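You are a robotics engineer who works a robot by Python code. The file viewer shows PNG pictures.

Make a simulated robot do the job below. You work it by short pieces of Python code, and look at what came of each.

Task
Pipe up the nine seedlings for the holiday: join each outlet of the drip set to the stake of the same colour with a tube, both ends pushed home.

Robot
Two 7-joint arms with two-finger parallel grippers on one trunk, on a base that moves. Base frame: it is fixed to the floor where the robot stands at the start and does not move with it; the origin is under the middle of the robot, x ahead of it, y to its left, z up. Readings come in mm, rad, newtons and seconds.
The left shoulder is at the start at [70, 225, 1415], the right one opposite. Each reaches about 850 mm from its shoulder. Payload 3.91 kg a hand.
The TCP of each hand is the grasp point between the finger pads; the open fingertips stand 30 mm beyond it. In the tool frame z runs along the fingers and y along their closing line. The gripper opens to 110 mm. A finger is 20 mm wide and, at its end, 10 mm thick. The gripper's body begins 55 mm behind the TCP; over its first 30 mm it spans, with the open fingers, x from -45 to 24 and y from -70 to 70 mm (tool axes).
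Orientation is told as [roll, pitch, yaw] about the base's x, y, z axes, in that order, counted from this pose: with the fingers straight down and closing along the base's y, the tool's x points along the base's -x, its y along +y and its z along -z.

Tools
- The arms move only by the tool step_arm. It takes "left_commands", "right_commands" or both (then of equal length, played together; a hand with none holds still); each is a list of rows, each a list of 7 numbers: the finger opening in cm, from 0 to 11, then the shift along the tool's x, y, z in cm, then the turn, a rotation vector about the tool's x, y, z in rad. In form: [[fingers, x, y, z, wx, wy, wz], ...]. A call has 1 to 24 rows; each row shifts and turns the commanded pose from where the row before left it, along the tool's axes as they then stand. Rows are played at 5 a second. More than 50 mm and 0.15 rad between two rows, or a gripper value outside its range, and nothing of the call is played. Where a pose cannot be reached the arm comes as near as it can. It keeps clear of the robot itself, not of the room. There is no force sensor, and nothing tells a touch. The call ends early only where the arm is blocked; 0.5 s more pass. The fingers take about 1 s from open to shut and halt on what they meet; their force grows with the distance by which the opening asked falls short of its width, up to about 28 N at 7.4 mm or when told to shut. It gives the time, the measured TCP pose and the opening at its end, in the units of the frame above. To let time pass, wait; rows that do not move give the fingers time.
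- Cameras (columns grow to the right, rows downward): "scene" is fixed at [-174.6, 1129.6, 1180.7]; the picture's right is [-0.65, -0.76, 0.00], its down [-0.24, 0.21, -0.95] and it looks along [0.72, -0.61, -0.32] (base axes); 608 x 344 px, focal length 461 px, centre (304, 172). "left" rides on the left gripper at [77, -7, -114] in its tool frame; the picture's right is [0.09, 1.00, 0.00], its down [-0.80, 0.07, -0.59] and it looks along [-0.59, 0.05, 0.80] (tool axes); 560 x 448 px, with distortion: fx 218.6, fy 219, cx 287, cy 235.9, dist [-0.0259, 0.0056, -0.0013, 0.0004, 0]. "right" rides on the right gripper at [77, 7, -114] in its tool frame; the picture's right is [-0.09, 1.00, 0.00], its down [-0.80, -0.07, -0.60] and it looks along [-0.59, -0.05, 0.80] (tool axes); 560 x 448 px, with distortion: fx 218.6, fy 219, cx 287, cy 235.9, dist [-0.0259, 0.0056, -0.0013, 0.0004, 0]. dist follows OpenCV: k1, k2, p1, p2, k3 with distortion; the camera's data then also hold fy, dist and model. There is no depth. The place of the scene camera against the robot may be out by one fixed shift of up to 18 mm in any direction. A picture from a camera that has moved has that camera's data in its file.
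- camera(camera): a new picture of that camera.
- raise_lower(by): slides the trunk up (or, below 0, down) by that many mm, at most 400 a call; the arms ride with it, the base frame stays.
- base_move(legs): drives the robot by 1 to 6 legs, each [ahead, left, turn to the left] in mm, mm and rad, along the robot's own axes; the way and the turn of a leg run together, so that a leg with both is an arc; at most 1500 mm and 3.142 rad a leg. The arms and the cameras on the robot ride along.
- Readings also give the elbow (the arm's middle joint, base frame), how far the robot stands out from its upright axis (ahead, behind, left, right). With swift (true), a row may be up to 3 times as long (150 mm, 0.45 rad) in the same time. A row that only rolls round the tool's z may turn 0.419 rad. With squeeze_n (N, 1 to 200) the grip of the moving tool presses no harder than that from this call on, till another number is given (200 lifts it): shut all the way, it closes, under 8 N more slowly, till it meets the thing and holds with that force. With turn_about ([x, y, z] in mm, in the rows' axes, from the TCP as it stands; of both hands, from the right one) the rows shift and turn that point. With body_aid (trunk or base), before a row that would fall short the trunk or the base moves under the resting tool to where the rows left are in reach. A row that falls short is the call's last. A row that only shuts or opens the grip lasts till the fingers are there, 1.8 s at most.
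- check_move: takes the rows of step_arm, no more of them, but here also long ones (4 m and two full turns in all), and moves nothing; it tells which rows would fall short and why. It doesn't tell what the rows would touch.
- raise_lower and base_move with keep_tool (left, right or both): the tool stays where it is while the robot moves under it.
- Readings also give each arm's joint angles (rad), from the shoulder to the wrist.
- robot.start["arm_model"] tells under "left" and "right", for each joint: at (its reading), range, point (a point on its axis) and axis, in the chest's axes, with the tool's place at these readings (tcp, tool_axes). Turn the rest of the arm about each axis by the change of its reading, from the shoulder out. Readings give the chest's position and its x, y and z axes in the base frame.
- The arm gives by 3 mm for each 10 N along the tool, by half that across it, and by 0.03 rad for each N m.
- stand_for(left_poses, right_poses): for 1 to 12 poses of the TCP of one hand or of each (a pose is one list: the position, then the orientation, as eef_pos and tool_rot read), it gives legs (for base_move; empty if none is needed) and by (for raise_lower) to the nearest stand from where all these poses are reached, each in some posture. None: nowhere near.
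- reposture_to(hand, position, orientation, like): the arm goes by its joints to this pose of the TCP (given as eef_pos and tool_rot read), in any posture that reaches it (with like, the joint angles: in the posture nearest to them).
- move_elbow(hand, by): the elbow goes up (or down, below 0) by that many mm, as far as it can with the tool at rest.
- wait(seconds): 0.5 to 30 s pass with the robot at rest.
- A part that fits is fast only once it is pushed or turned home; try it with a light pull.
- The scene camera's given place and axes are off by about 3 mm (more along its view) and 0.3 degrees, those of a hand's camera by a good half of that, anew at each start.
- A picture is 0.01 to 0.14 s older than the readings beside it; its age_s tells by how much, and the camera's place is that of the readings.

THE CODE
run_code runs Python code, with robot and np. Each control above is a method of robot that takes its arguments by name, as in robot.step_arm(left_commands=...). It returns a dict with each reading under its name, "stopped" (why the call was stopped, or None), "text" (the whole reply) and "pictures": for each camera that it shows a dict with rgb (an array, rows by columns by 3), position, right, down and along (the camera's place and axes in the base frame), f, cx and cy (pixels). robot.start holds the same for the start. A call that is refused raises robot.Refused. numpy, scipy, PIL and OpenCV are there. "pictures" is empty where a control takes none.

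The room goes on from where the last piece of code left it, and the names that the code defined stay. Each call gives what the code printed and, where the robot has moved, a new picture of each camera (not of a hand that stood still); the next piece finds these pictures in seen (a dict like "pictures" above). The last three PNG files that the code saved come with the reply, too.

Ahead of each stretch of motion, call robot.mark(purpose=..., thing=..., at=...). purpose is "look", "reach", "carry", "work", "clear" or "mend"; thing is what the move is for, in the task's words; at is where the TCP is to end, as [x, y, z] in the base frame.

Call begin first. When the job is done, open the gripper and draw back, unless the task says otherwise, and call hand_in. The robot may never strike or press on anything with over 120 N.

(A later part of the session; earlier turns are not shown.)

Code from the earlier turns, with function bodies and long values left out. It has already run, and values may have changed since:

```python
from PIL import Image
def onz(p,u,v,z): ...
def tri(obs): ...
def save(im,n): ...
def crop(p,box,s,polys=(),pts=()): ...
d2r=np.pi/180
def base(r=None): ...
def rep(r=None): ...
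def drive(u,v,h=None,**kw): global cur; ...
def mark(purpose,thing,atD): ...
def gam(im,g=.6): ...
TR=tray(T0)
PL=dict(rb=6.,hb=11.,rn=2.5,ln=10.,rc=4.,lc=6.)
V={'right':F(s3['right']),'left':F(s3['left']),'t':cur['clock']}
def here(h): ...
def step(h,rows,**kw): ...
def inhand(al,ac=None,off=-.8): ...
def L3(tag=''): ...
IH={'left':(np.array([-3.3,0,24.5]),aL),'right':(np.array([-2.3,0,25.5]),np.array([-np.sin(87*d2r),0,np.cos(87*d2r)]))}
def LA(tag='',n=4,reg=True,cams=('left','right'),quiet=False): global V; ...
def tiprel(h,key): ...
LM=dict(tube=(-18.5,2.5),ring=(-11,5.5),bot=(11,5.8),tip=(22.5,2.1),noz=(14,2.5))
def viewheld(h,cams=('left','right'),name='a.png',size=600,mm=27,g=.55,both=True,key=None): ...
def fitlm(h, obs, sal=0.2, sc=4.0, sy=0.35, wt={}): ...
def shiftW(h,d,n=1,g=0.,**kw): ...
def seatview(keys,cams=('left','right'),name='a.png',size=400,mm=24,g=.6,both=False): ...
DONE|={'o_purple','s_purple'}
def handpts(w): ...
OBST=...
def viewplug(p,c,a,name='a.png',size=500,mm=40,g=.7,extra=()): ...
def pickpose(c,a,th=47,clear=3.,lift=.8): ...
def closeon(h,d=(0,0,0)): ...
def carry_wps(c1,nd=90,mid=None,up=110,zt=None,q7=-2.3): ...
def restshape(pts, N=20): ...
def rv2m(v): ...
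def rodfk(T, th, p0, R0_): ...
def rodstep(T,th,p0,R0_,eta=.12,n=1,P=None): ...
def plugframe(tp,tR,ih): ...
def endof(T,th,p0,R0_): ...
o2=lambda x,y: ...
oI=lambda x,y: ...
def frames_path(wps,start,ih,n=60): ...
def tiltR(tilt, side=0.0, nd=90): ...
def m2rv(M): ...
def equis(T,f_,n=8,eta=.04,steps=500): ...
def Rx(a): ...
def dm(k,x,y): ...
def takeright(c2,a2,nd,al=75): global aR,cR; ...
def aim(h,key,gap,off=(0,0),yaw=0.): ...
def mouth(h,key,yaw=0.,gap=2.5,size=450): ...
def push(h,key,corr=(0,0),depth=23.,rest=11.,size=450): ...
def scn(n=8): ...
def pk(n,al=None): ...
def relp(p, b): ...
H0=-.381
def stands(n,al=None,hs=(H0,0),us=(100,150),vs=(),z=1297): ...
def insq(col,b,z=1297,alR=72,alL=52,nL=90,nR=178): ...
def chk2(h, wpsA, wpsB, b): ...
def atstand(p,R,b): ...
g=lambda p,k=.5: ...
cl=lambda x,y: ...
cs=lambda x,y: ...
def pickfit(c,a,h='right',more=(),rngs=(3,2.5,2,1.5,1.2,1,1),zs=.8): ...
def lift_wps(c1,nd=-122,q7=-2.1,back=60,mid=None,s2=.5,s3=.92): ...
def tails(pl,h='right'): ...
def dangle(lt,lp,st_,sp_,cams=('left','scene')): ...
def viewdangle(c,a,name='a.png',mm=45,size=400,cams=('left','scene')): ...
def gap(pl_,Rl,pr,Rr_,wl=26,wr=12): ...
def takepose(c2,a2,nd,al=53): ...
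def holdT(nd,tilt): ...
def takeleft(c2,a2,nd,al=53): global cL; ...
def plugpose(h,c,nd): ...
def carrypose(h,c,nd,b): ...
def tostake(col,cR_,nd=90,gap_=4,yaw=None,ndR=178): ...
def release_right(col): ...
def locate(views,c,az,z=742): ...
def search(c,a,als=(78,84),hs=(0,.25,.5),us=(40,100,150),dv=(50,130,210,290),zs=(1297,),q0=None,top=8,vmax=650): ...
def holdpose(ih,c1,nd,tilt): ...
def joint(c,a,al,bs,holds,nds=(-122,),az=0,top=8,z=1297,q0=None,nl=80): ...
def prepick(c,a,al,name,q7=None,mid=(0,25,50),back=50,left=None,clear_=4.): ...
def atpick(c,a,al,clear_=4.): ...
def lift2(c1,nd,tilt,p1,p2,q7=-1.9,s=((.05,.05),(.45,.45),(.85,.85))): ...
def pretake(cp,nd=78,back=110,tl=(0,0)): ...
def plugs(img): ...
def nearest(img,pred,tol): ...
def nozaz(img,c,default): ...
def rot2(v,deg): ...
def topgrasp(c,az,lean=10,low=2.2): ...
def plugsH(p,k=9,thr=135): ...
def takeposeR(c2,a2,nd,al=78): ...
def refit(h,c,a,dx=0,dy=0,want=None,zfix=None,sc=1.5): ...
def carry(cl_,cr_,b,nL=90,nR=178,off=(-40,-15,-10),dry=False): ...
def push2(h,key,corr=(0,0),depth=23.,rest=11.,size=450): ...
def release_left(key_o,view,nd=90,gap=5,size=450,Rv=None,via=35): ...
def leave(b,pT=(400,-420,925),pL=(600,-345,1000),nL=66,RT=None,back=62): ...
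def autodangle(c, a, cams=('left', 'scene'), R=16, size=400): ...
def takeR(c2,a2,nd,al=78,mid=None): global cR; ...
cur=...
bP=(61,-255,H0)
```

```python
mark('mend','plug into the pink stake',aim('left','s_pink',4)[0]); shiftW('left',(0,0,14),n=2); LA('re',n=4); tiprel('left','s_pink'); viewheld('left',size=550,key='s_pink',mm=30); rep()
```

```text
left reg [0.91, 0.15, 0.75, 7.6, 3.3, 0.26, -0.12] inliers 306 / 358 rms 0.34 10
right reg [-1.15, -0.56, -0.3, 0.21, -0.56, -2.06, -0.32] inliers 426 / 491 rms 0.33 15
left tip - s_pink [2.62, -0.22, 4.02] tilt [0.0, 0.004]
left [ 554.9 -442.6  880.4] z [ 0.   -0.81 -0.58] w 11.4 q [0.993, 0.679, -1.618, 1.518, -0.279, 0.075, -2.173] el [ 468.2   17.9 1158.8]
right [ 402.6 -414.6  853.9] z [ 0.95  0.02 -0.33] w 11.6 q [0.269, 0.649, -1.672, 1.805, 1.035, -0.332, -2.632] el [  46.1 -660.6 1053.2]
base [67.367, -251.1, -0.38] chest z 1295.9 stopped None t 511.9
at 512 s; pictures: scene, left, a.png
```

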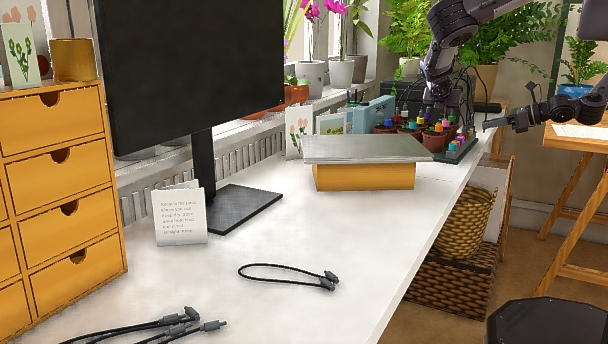

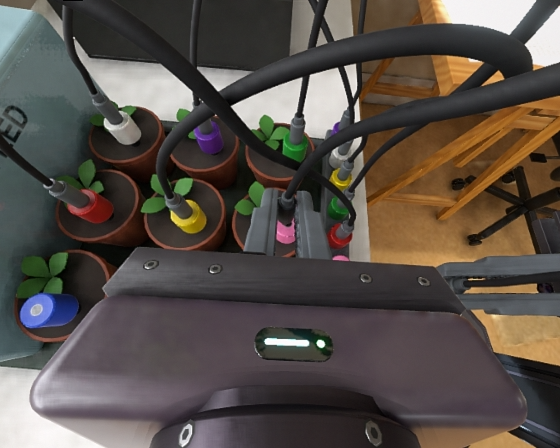

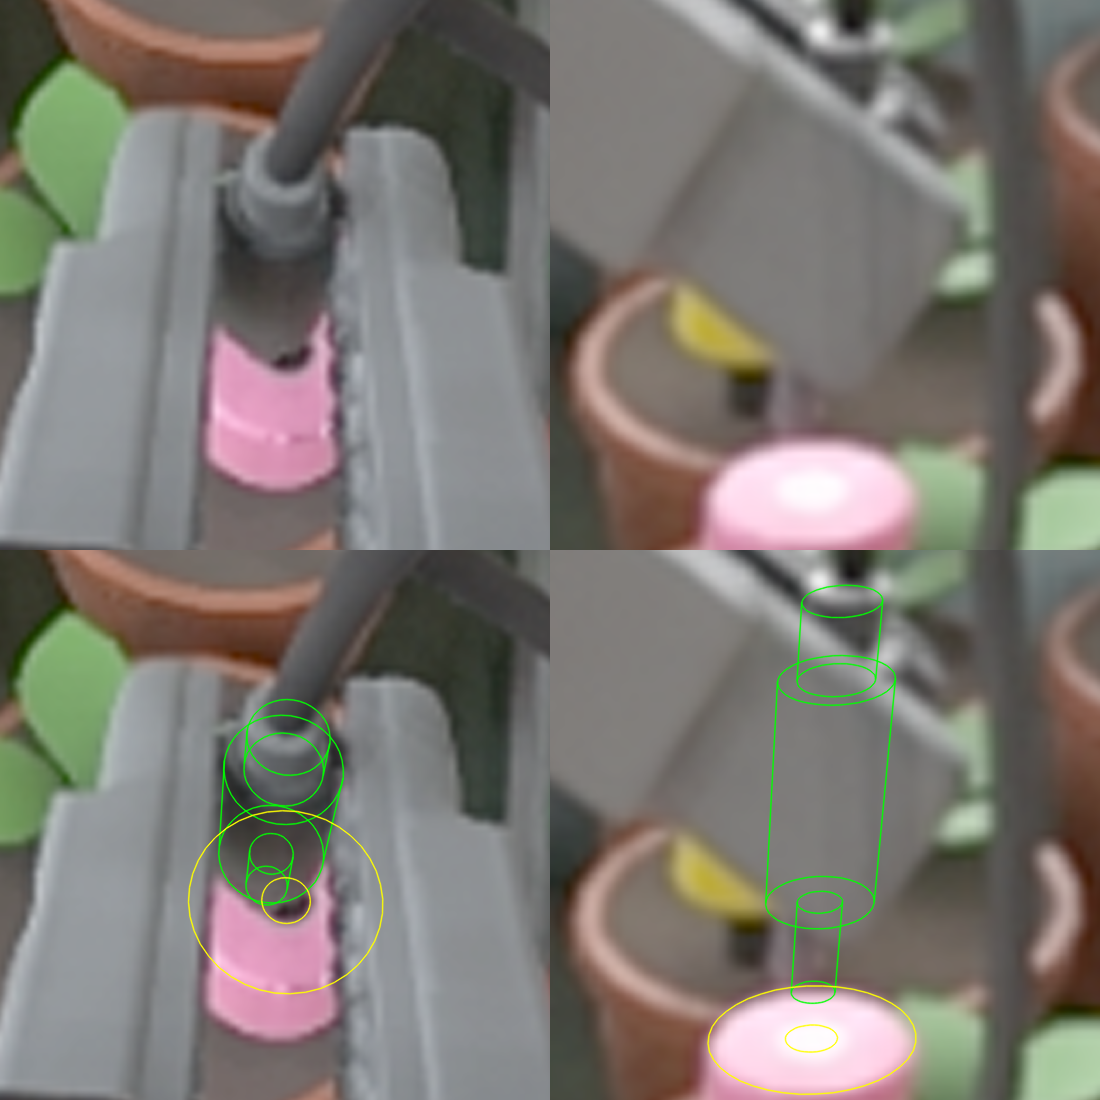

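```python
import inspect
print(PL, IH)
viewheld('left',size=550,key='s_pink',mm=30)
```

```text
{'rb': 6.0, 'hb': 11.0, 'rn': 2.5, 'ln': 10.0, 'rc': 4.0, 'lc': 7.0} {'left': (array([-4.6,  0.3, 25.2]), array([-0.8,  0. ,  0.6])), 'right': (array([-3.5,  0.1, 26.3]), array([-0.9, -0. ,  0.3]))}
at 512 s; pictures: a.png
```

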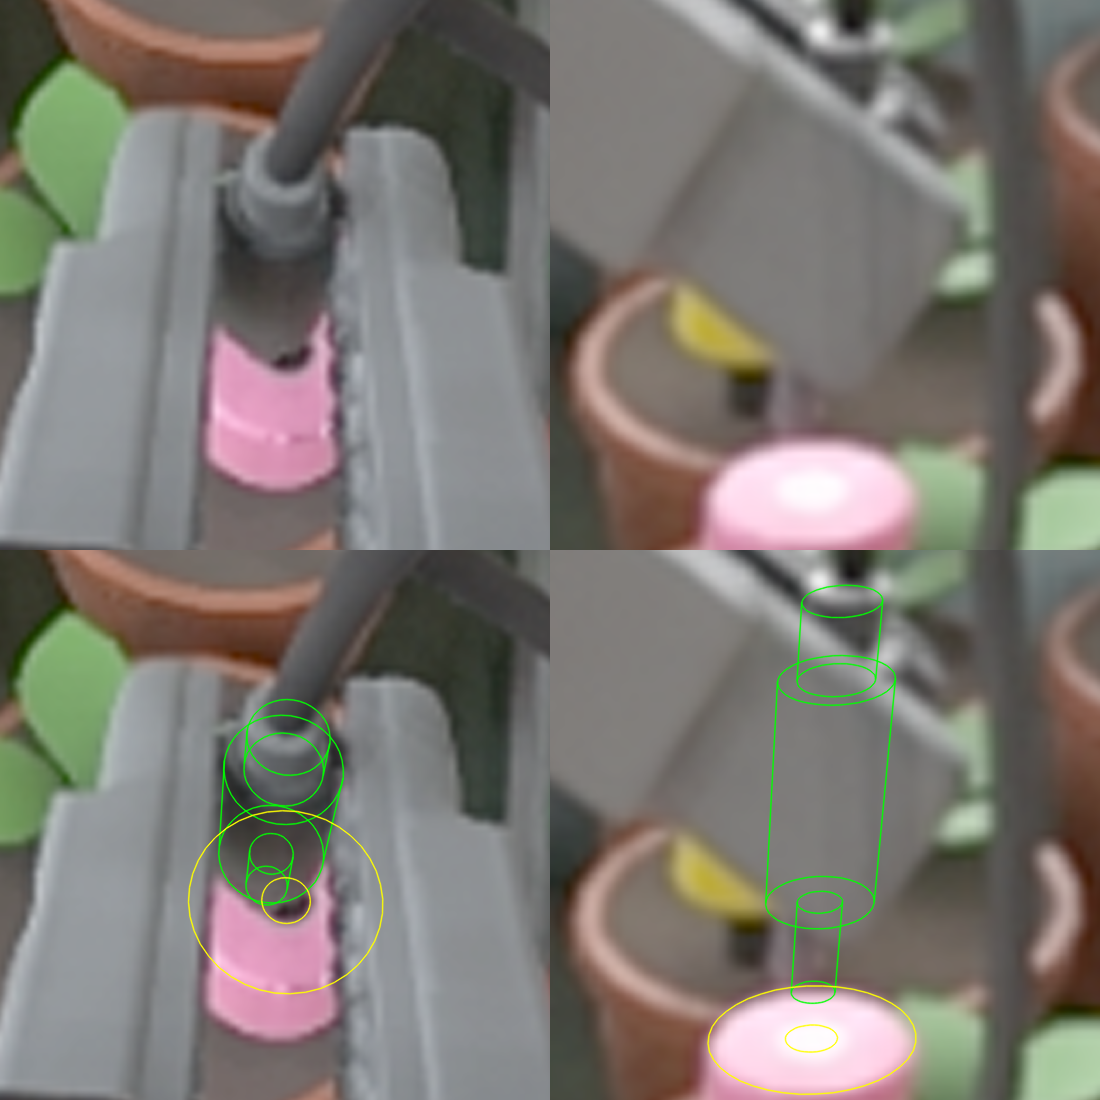

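```python
print(LM)
IH0=IH['left']
fitlm('left',{'left':{'tube':(284,182),'ring':(279,255),'bot':(262,364)},'right':{'tube':(302,30),'tip':(243,442)}})
tiprel('left','s_pink')
viewheld('left',size=550,key='s_pink',mm=30)
```

```text
{'tube': (-18, 2.5), 'ring': (-11, 5.5), 'bot': (11, 5.8), 'tip': (21, 2.1), 'noz': (14, 2.5)}
left in hand [-3.3  0.1 23.4] alpha 60.3 ay 0.007 shoulder beyond pad 2.2 res [0.1, 0.9, -0.4, -0.2, 0.2, -1.0, 0.1, 0.5, -0.7, -1.1]
left tip - s_pink [2.85, 2.71, 6.28] tilt [0.001, 0.108]
at 512 s; pictures: a.png
```

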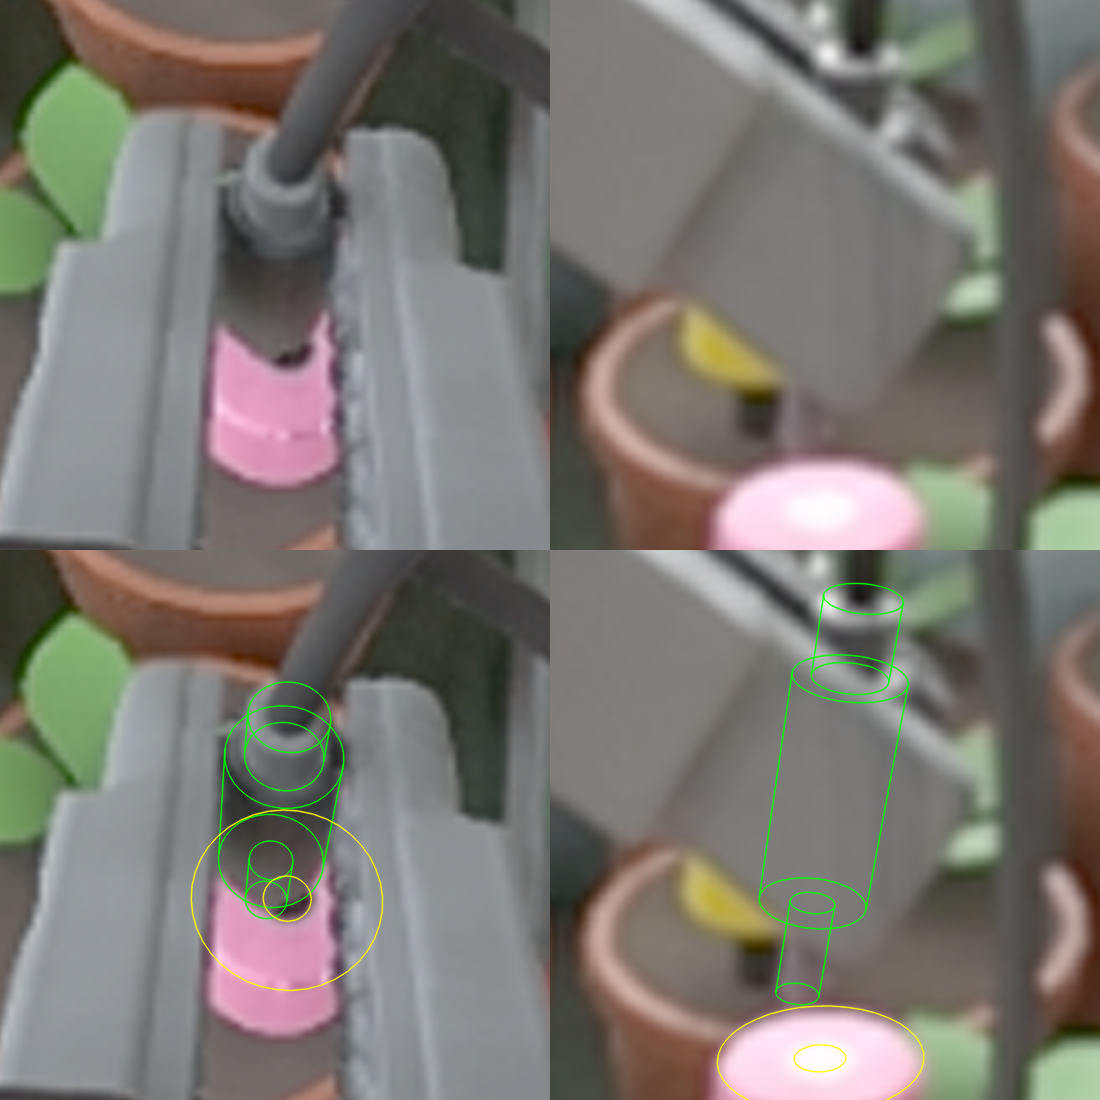

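```python
t=mouth('left','s_pink',gap=2.5,size=550)
```

```text
left tip - s_pink [0.29, -0.36, -0.04] tilt [0.0, -0.008]
at 513 s; pictures: scene, left, a.png
```

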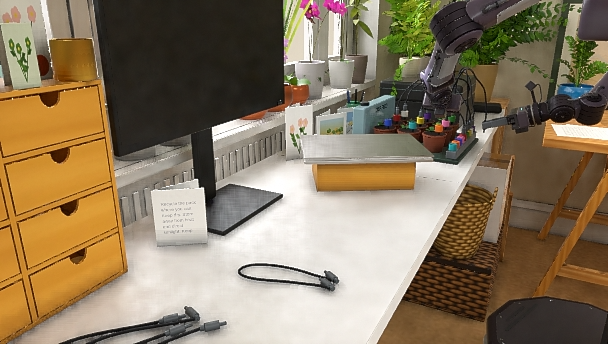

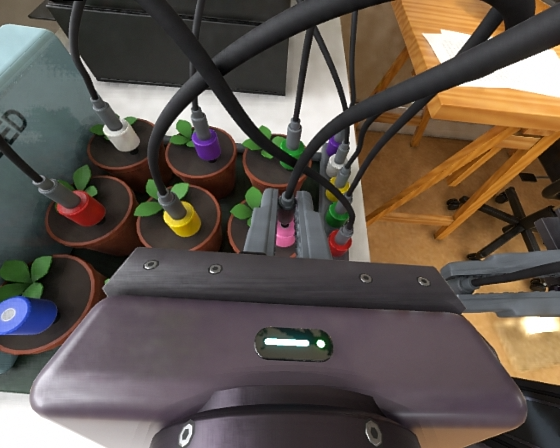

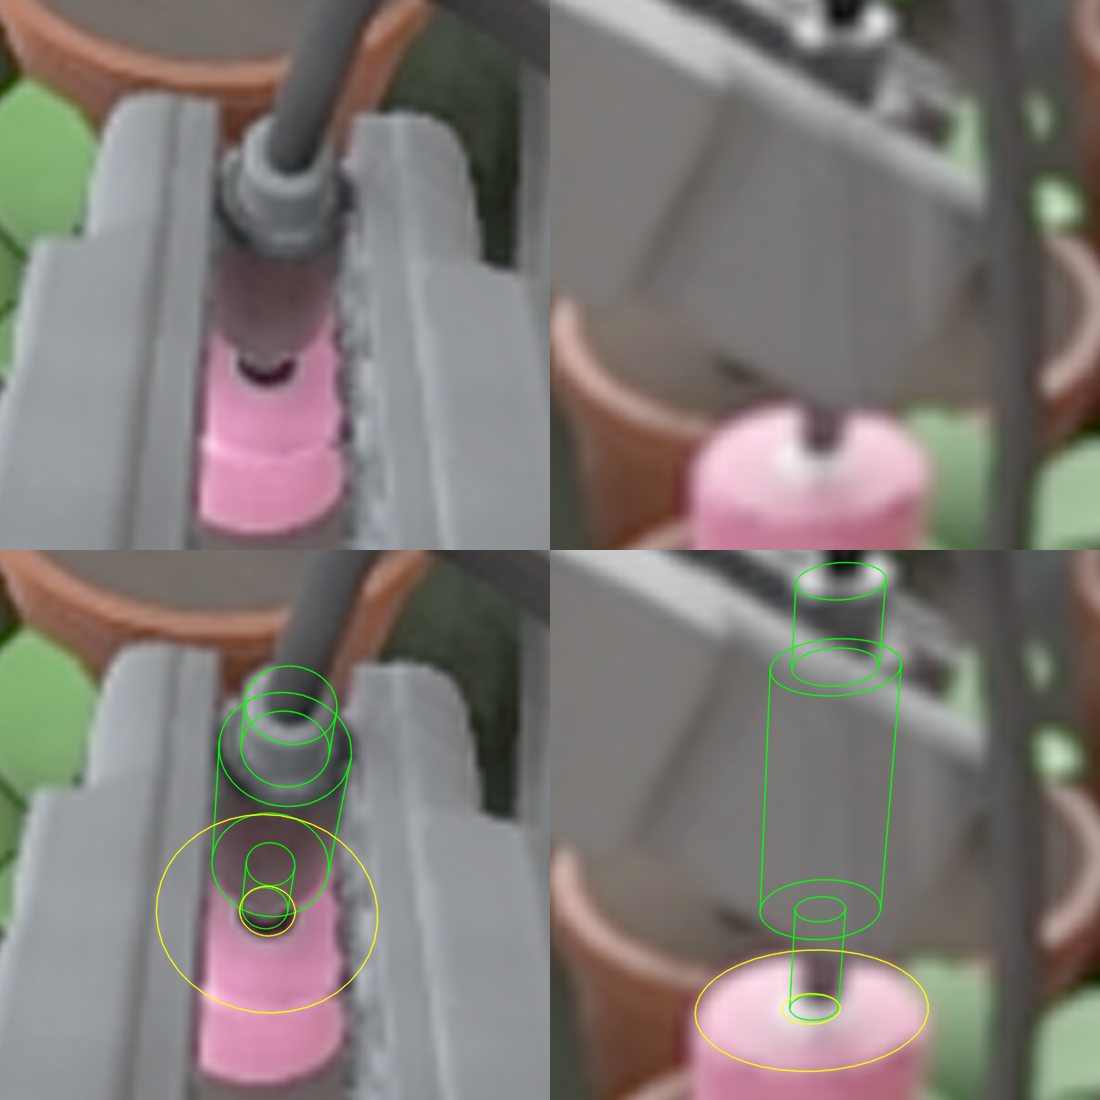

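```python
t=push2('left','s_pink',corr=(0,0.3),size=500)
```

```text
first depth -2.9
left tip - s_pink [-0.38, 0.76, -10.73] tilt [-0.005, -0.006]
width 11.4
at 516 s; pictures: scene, left, a.png
```

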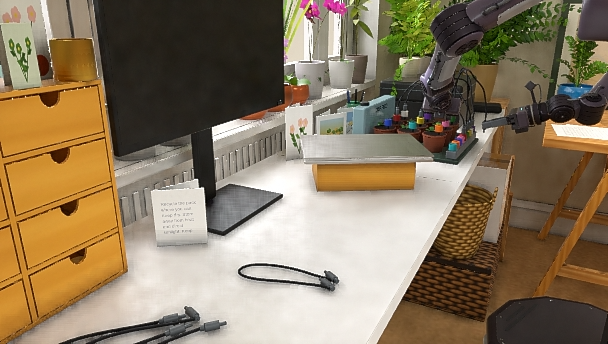

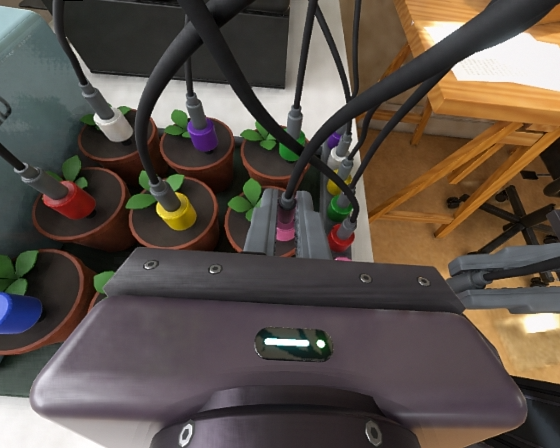

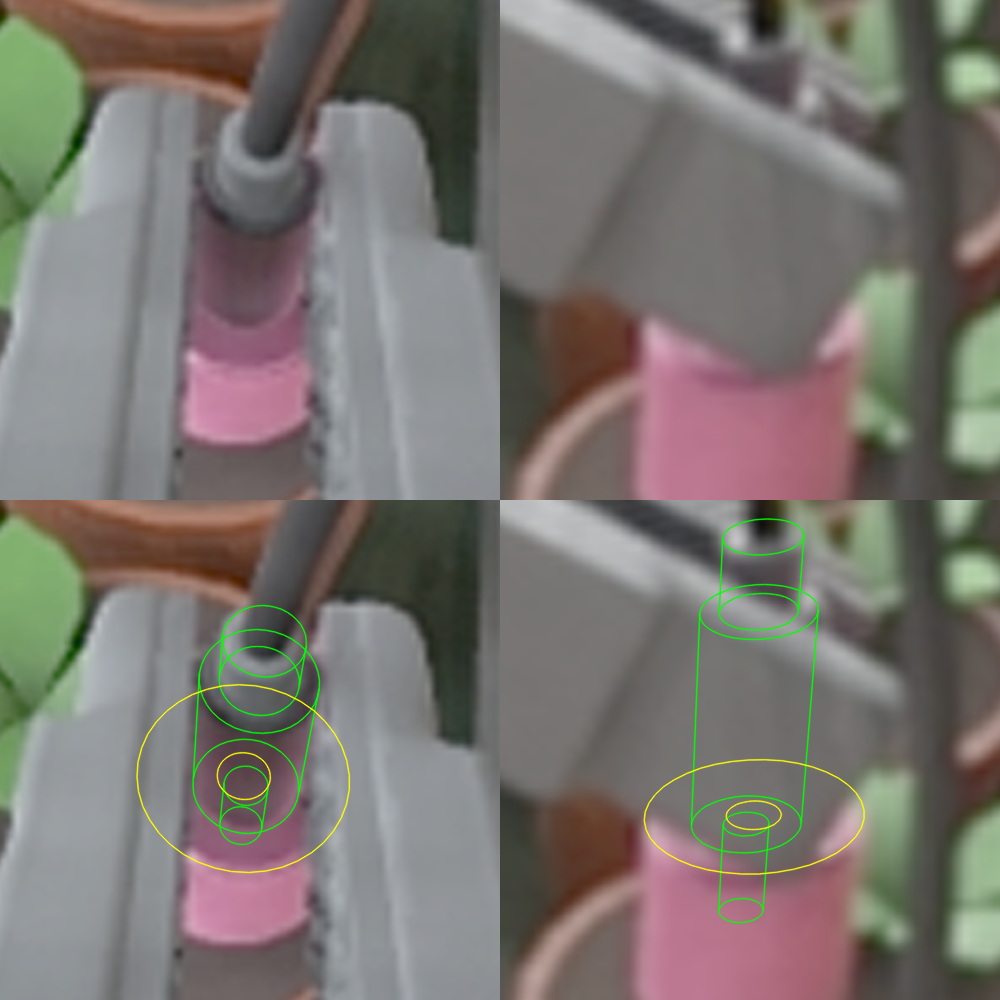

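```python
release_left('o_pink',view=np.array([590,-290,910.]),size=500)
```

```text
rows 10 | every row is in reach
right tip - o_pink [-0.1, -1.02, 4.14] tilt [0.001, 0.003]
at 520 s; pictures: scene, right, left, a.png, b.png
```

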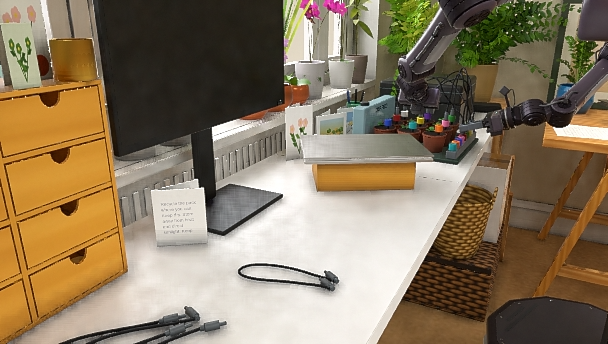

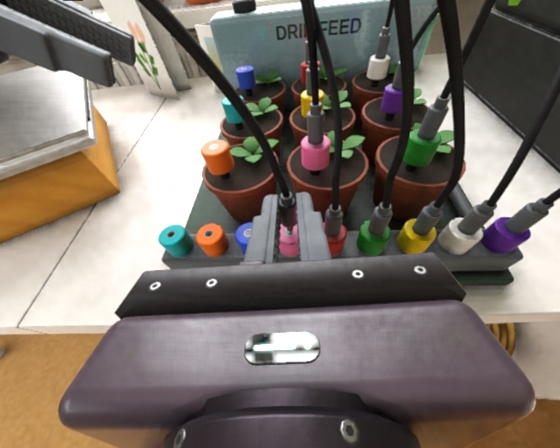

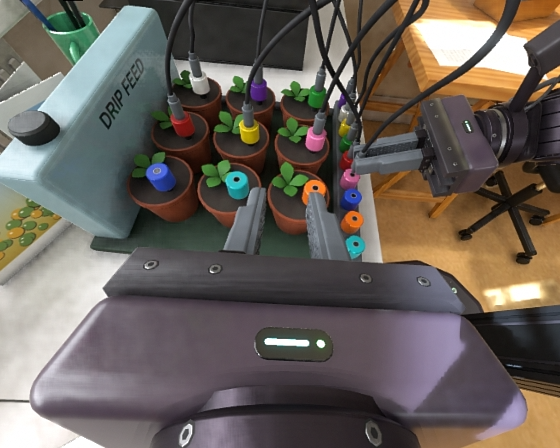

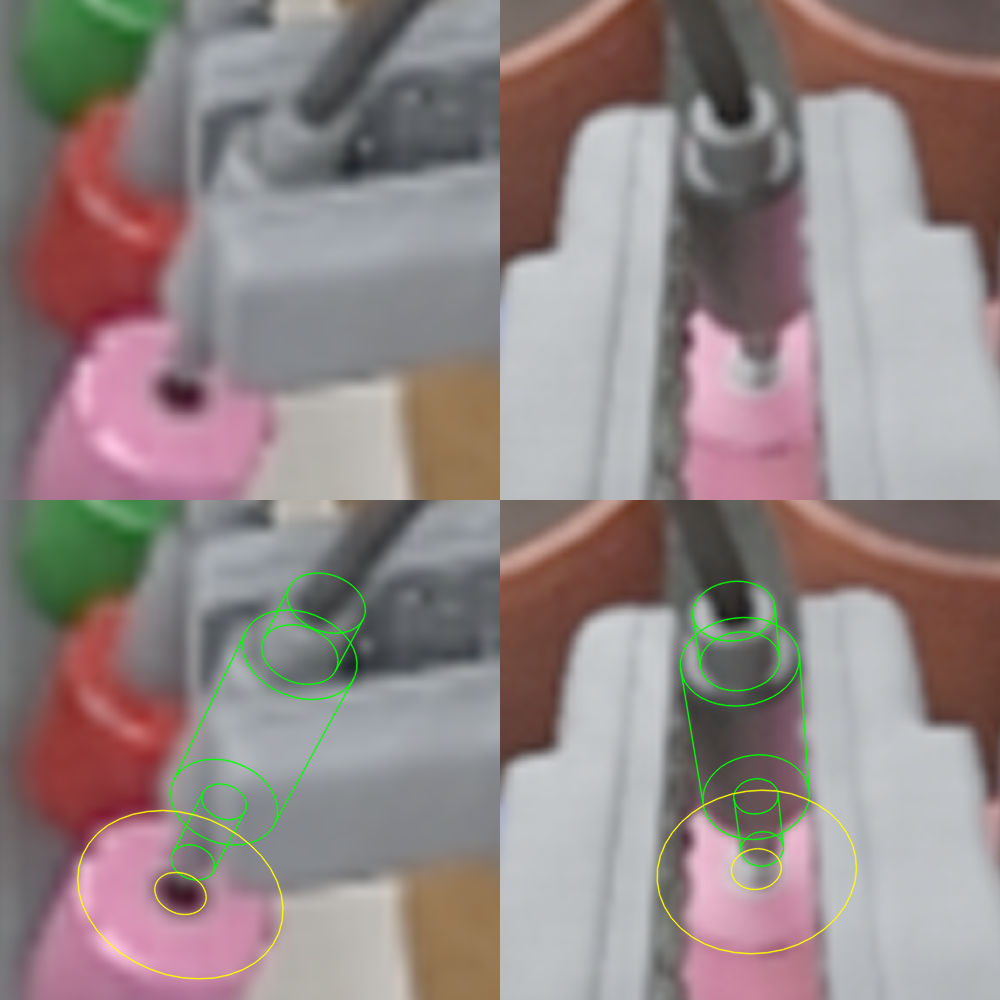

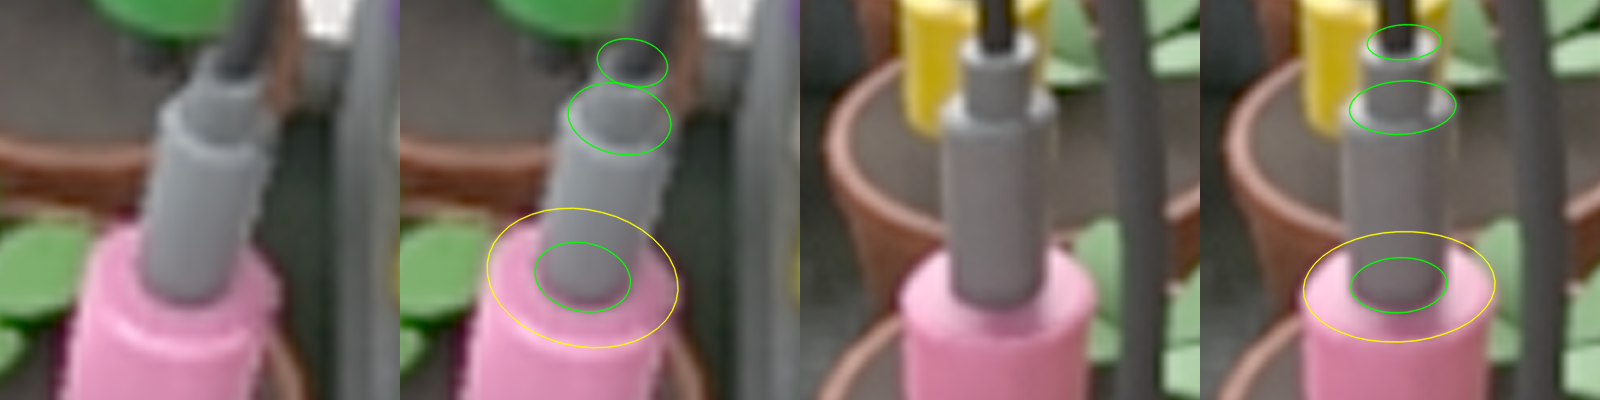

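```python
t=push2('right','o_pink',corr=(0,-0.2),size=500)
```

```text
first depth -3.4
right tip - o_pink [-0.26, -0.06, -10.36] tilt [0.002, 0.0]
width 11.6
at 523 s; pictures: scene, right, a.png
```

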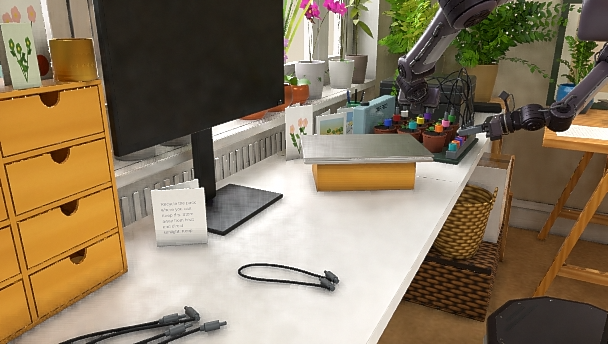

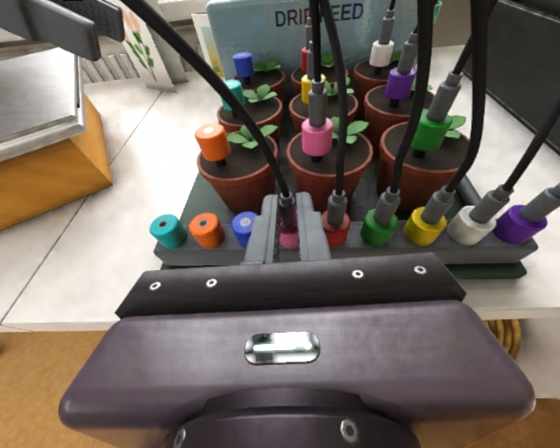

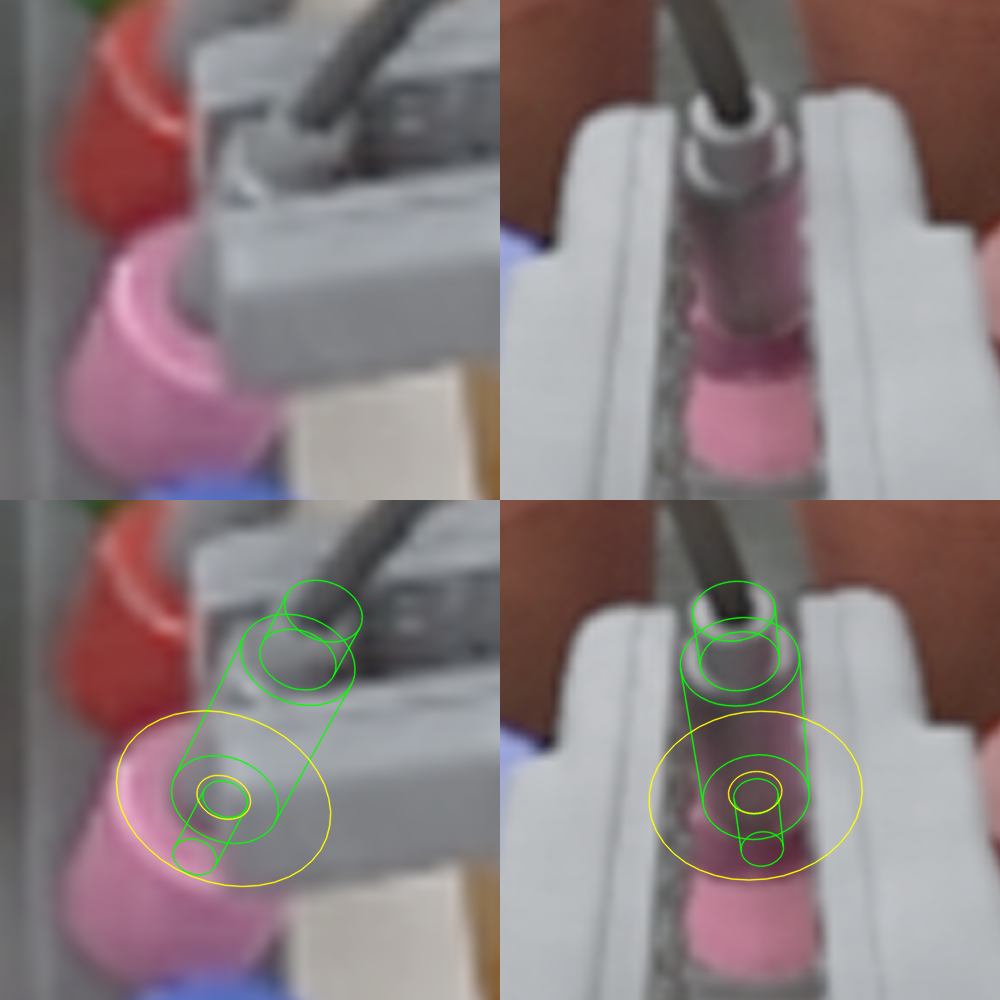

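```python
mark('clear','plug in the pink outlet',here('right')[0])
step('right',[[2.0,0,0,0,0,0,0]])
LA('seat',n=3,quiet=True); seatview(['o_pink','s_pink'],both=True)
print(DONE)
print(OBST)
```

```text
{'o_red', 's_yellow', 's_purple', 'o_green', 'o_yellow', 's_red', 'o_white', 'o_purple', 's_white', 's_green'}
{'books': ([(495, -22), (613, -220), (890, -54), (773, 143)], 818, 838), 'pots': ([(530, -600), (790, -600), (790, -335), (530, -335)], 735, 848), 'tank': ([(782, -626), (794, -325), (850, -327), (838, -628)], 735, 878), 'printer': ([(558, -1130), (950, -1130), (950, -775), (558, -775)], 735, 915), 'monitor': ([(865, 10), (930, 10), (930, 620), (865, 620)], 880, 1330), 'mfoot': ([(825, 160), (990, 160), (990, 410), (825, 410)], 735, 752), 'card': ([(784, 498), (852, 570), (900, 540), (860, 480)], 735, 865), 'drawers': ([(892, 607), (1130, 607), (1130, 1000), (892, 1000)], 735, 1065), 'sill': ([(985, -1300), (1300, -1300), (1300, 1300), (985, 1300)], 735, 1600), 'desk': ([(434, -1400), (1100, -1400), (1100, 1400), (434, 1400)], 700, 735), 'lowbook': ([(575, -14), (660, -155), (845, -45), (760, 97)], 735, 820), 'fan': ([(490, 1000), (720, 1000), (720, 1330), (490, 1330)], 735, 1190)}
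at 525 s; pictures: scene, right, a.png
```

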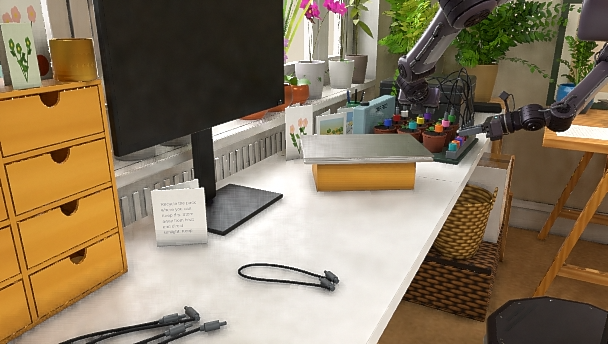

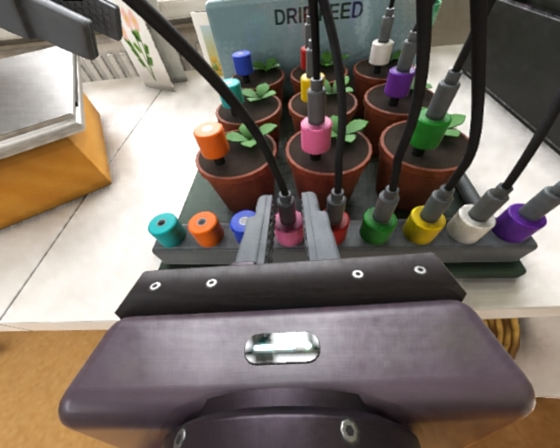

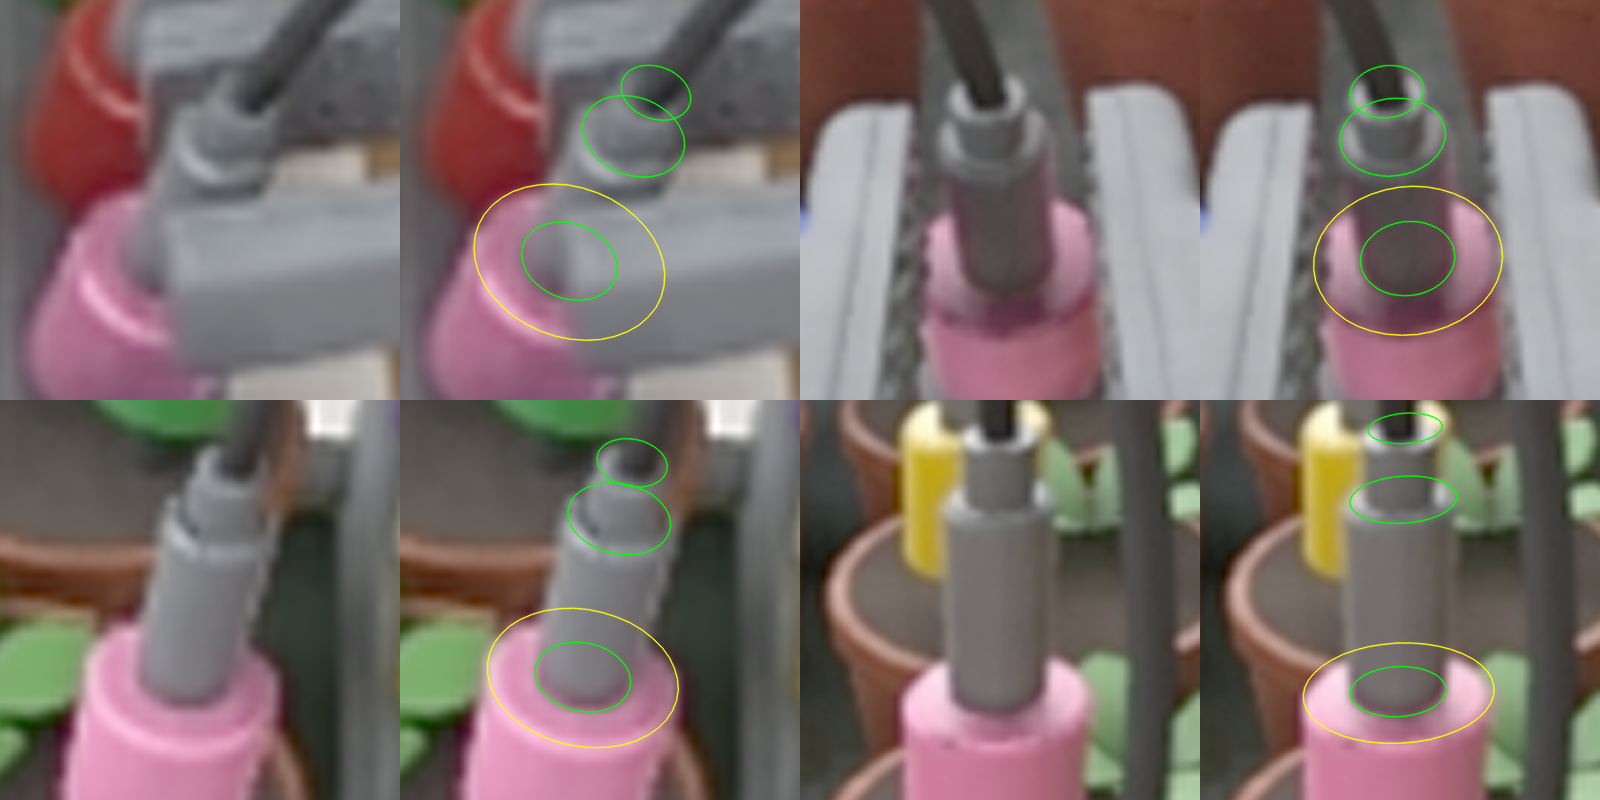

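```python
DONE|={'o_pink','s_pink'}
S=scn(8)
save(np.hstack([np.array(Image.fromarray(gam(V[k]['rgb'],.7)).resize((840,672),Image.BICUBIC)) for k in('left','right')]),'a.png')
save(crop(g(S,.6),(380,40,520,170),7),'b.png')
save(crop(S,(130,170,370,310),5),'c.png')
print(here('left'),here('right'),base())
```

```text
(array([ 588.9, -290.6,  910.7]), array([[-0. , -1. , -0. ],
       [-0.5,  0. , -0.9],
       [ 0.9, -0. , -0.5]])) (array([ 470.6, -436. ,  815.1]), array([[ 0.3,  0. ,  0.9],
       [ 0. , -1. ,  0. ],
       [ 0.9,  0. , -0.3]])) (np.float64(67.33034998053834), np.float64(-251.1931606781885), -0.38)
at 525 s; pictures: a.png, b.png, c.png
```

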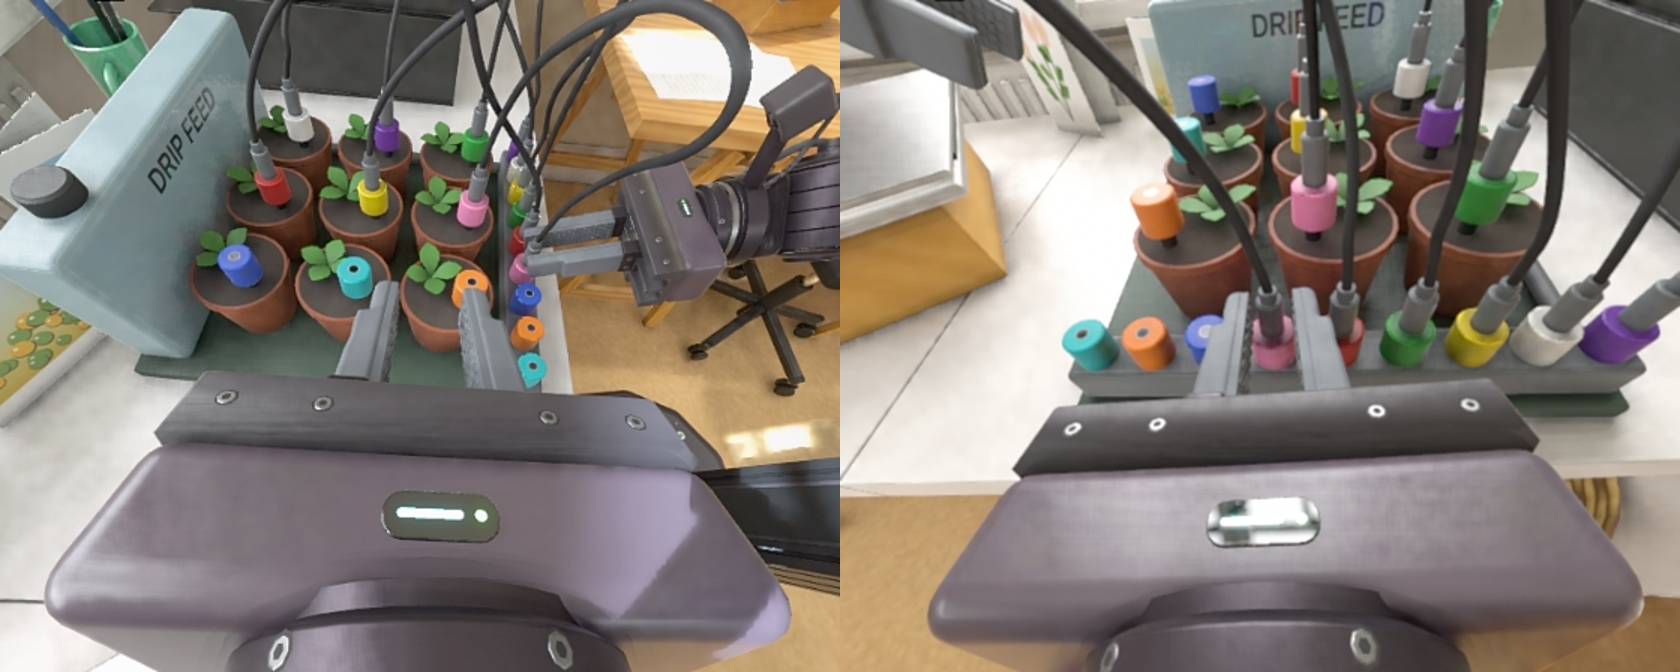

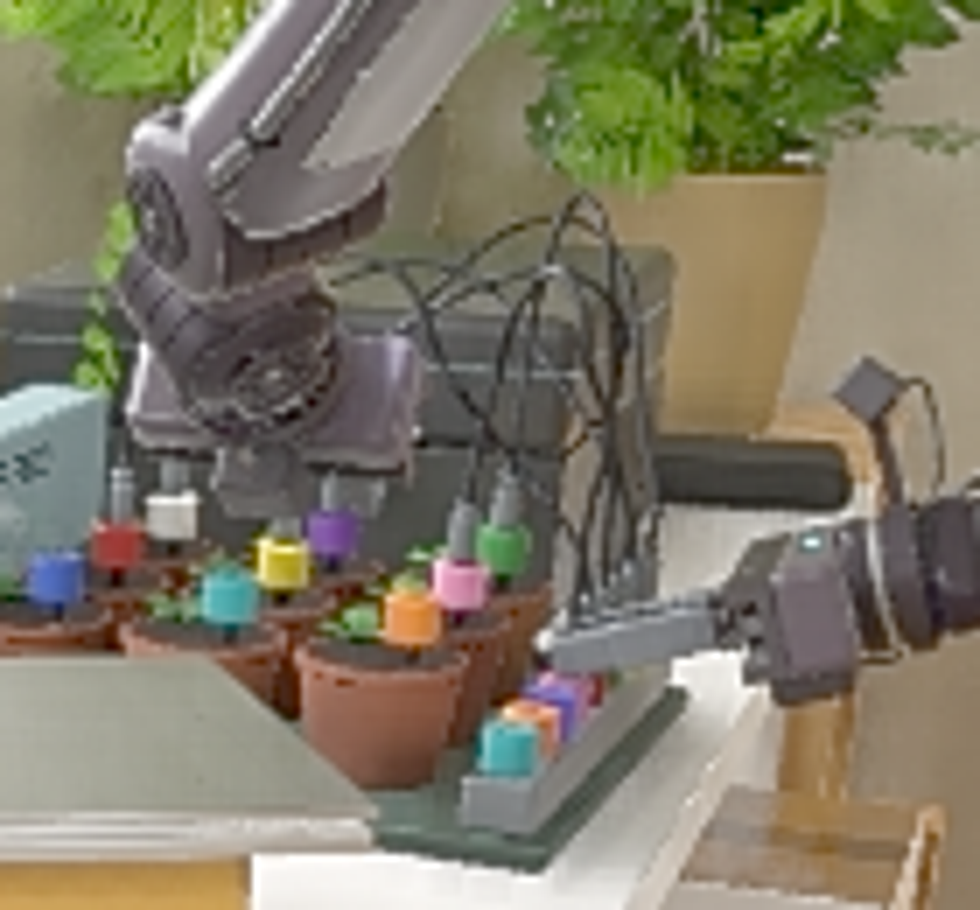

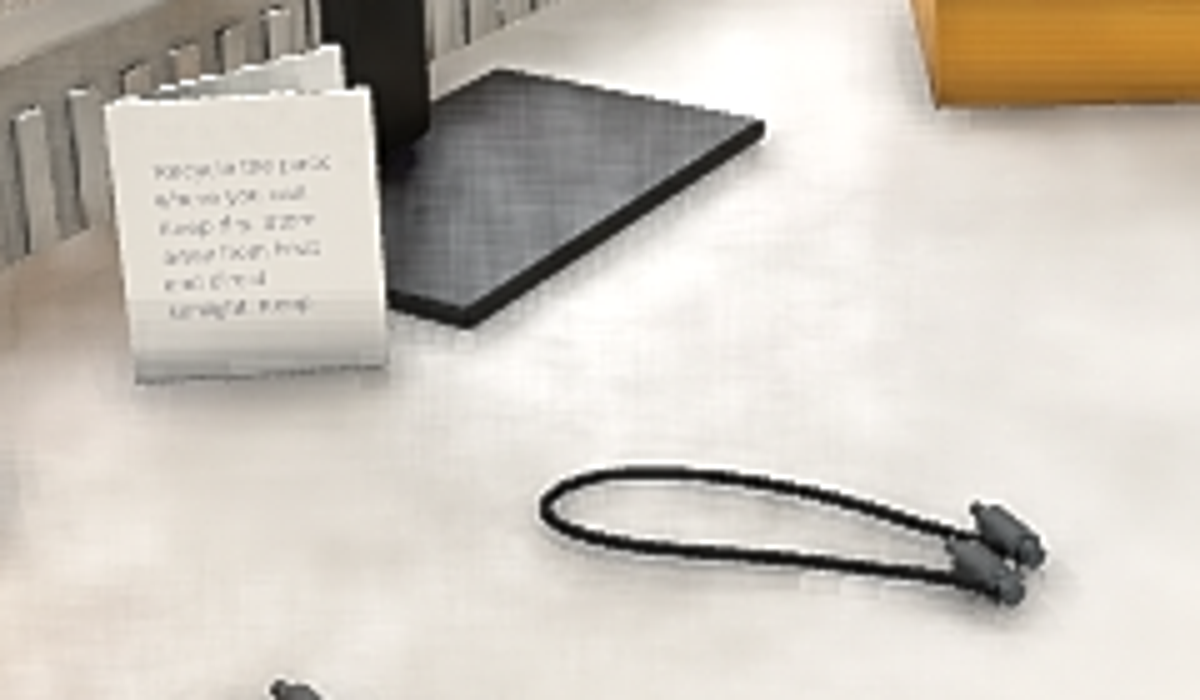

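```python
Lp=np.array([(487,160),(510,100),(560,45),(620,12),(680,8),(725,35),(742,80),(725,130),(680,157),(620,175),(570,205),(540,235)])/1.5
ap=(380+553/7-.5,40+268/7-.5)
for q in Lp: print(np.round(q),*tri([(S,*ap),(V['left'],*q)]))
Rp=np.array([(1265,285),(1235,215),(1190,150),(1130,80),(1060,5)]); Rp=(Rp-[840,0])/1.5
from scipy.interpolate import splprep,splev
tck,_=splprep(Lp.T,s=0); Ld=np.array(splev(np.linspace(.5,1,100),tck)).T
for q in Rp:
    r=[tri([(V['right'],*q),(V['left'],*l)]) for l in Ld]; b=min(r,key=lambda x:sum(x[1])); print('R',b)
Ep=np.array([(960,535),(880,505),(780,482),(670,470),(600,478),(560,495),(546,512),(565,530),(620,542),(720,553),(850,566),(940,578)])
print(np.round([onz(S,130+x/5-.4,170+y/5-.4,738) for x,y in Ep]))
print([onz(S,130+x/5-.4,170+y/5-.4,742) for x,y in[(1008,535),(985,570)]])
```

```text
[325. 107.] [ 540.5 -353.5  970.9] [38.1, 38.1]
[340.  67.] [ 537.5 -404.1  964.7] [29.2, 29.2]
[373.  30.] [ 528.  -428.9  968.8] [15.3, 15.3]
[413.   8.] [ 519.  -411.2  979.4] [5.3, 5.3]
[453.   5.] [ 512.6 -382.3  987.1] [1.0, 1.0]
[483.  23.] [ 508.5 -357.4  990.3] [0.9, 0.9]
[495.  53.] [ 506.4 -340.   990.1] [3.4, 3.4]
[483.  87.] [ 506.8 -329.7  987.1] [8.1, 8.1]
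[453. 105.] [ 510.3 -330.6  982.5] [13.5, 13.5]
[413. 117.] [ 517.  -335.5  977. ] [20.6, 20.6]
[380. 137.] [ 524.6 -328.1  974.3] [29.0, 29.0]
[360. 157.] [ 529.6 -314.1  975.3] [34.9, 34.9]
R (array([ 494.5, -435. ,  826. ]), [1.0, 1.0])
R (array([ 490.7, -427.4,  861.8]), [0.1, 0.1])
R (array([ 444.6, -429.7,  902.8]), [0.0, 0.0])
R (array([ 422.5, -431.9,  917.7]), [0.0, 0.0])
R (array([ 426.3, -426.9,  921.9]), [0.1, 0.1])
[[565. 472. 738.]
 [599. 468. 738.]
 [638. 471. 738.]
 [679. 483. 738.]
 [698. 499. 738.]
 [704. 516. 738.]
 [702. 528. 738.]
 [689. 535. 738.]
 [668. 532. 738.]
 [633. 522. 738.]
 [590. 508. 738.]
 [559. 500. 738.]]
[array([547.2, 470.5, 742. ]), array([544.9, 494.2, 742. ])]
at 525 s; pictures: none, as the robot has not moved
```

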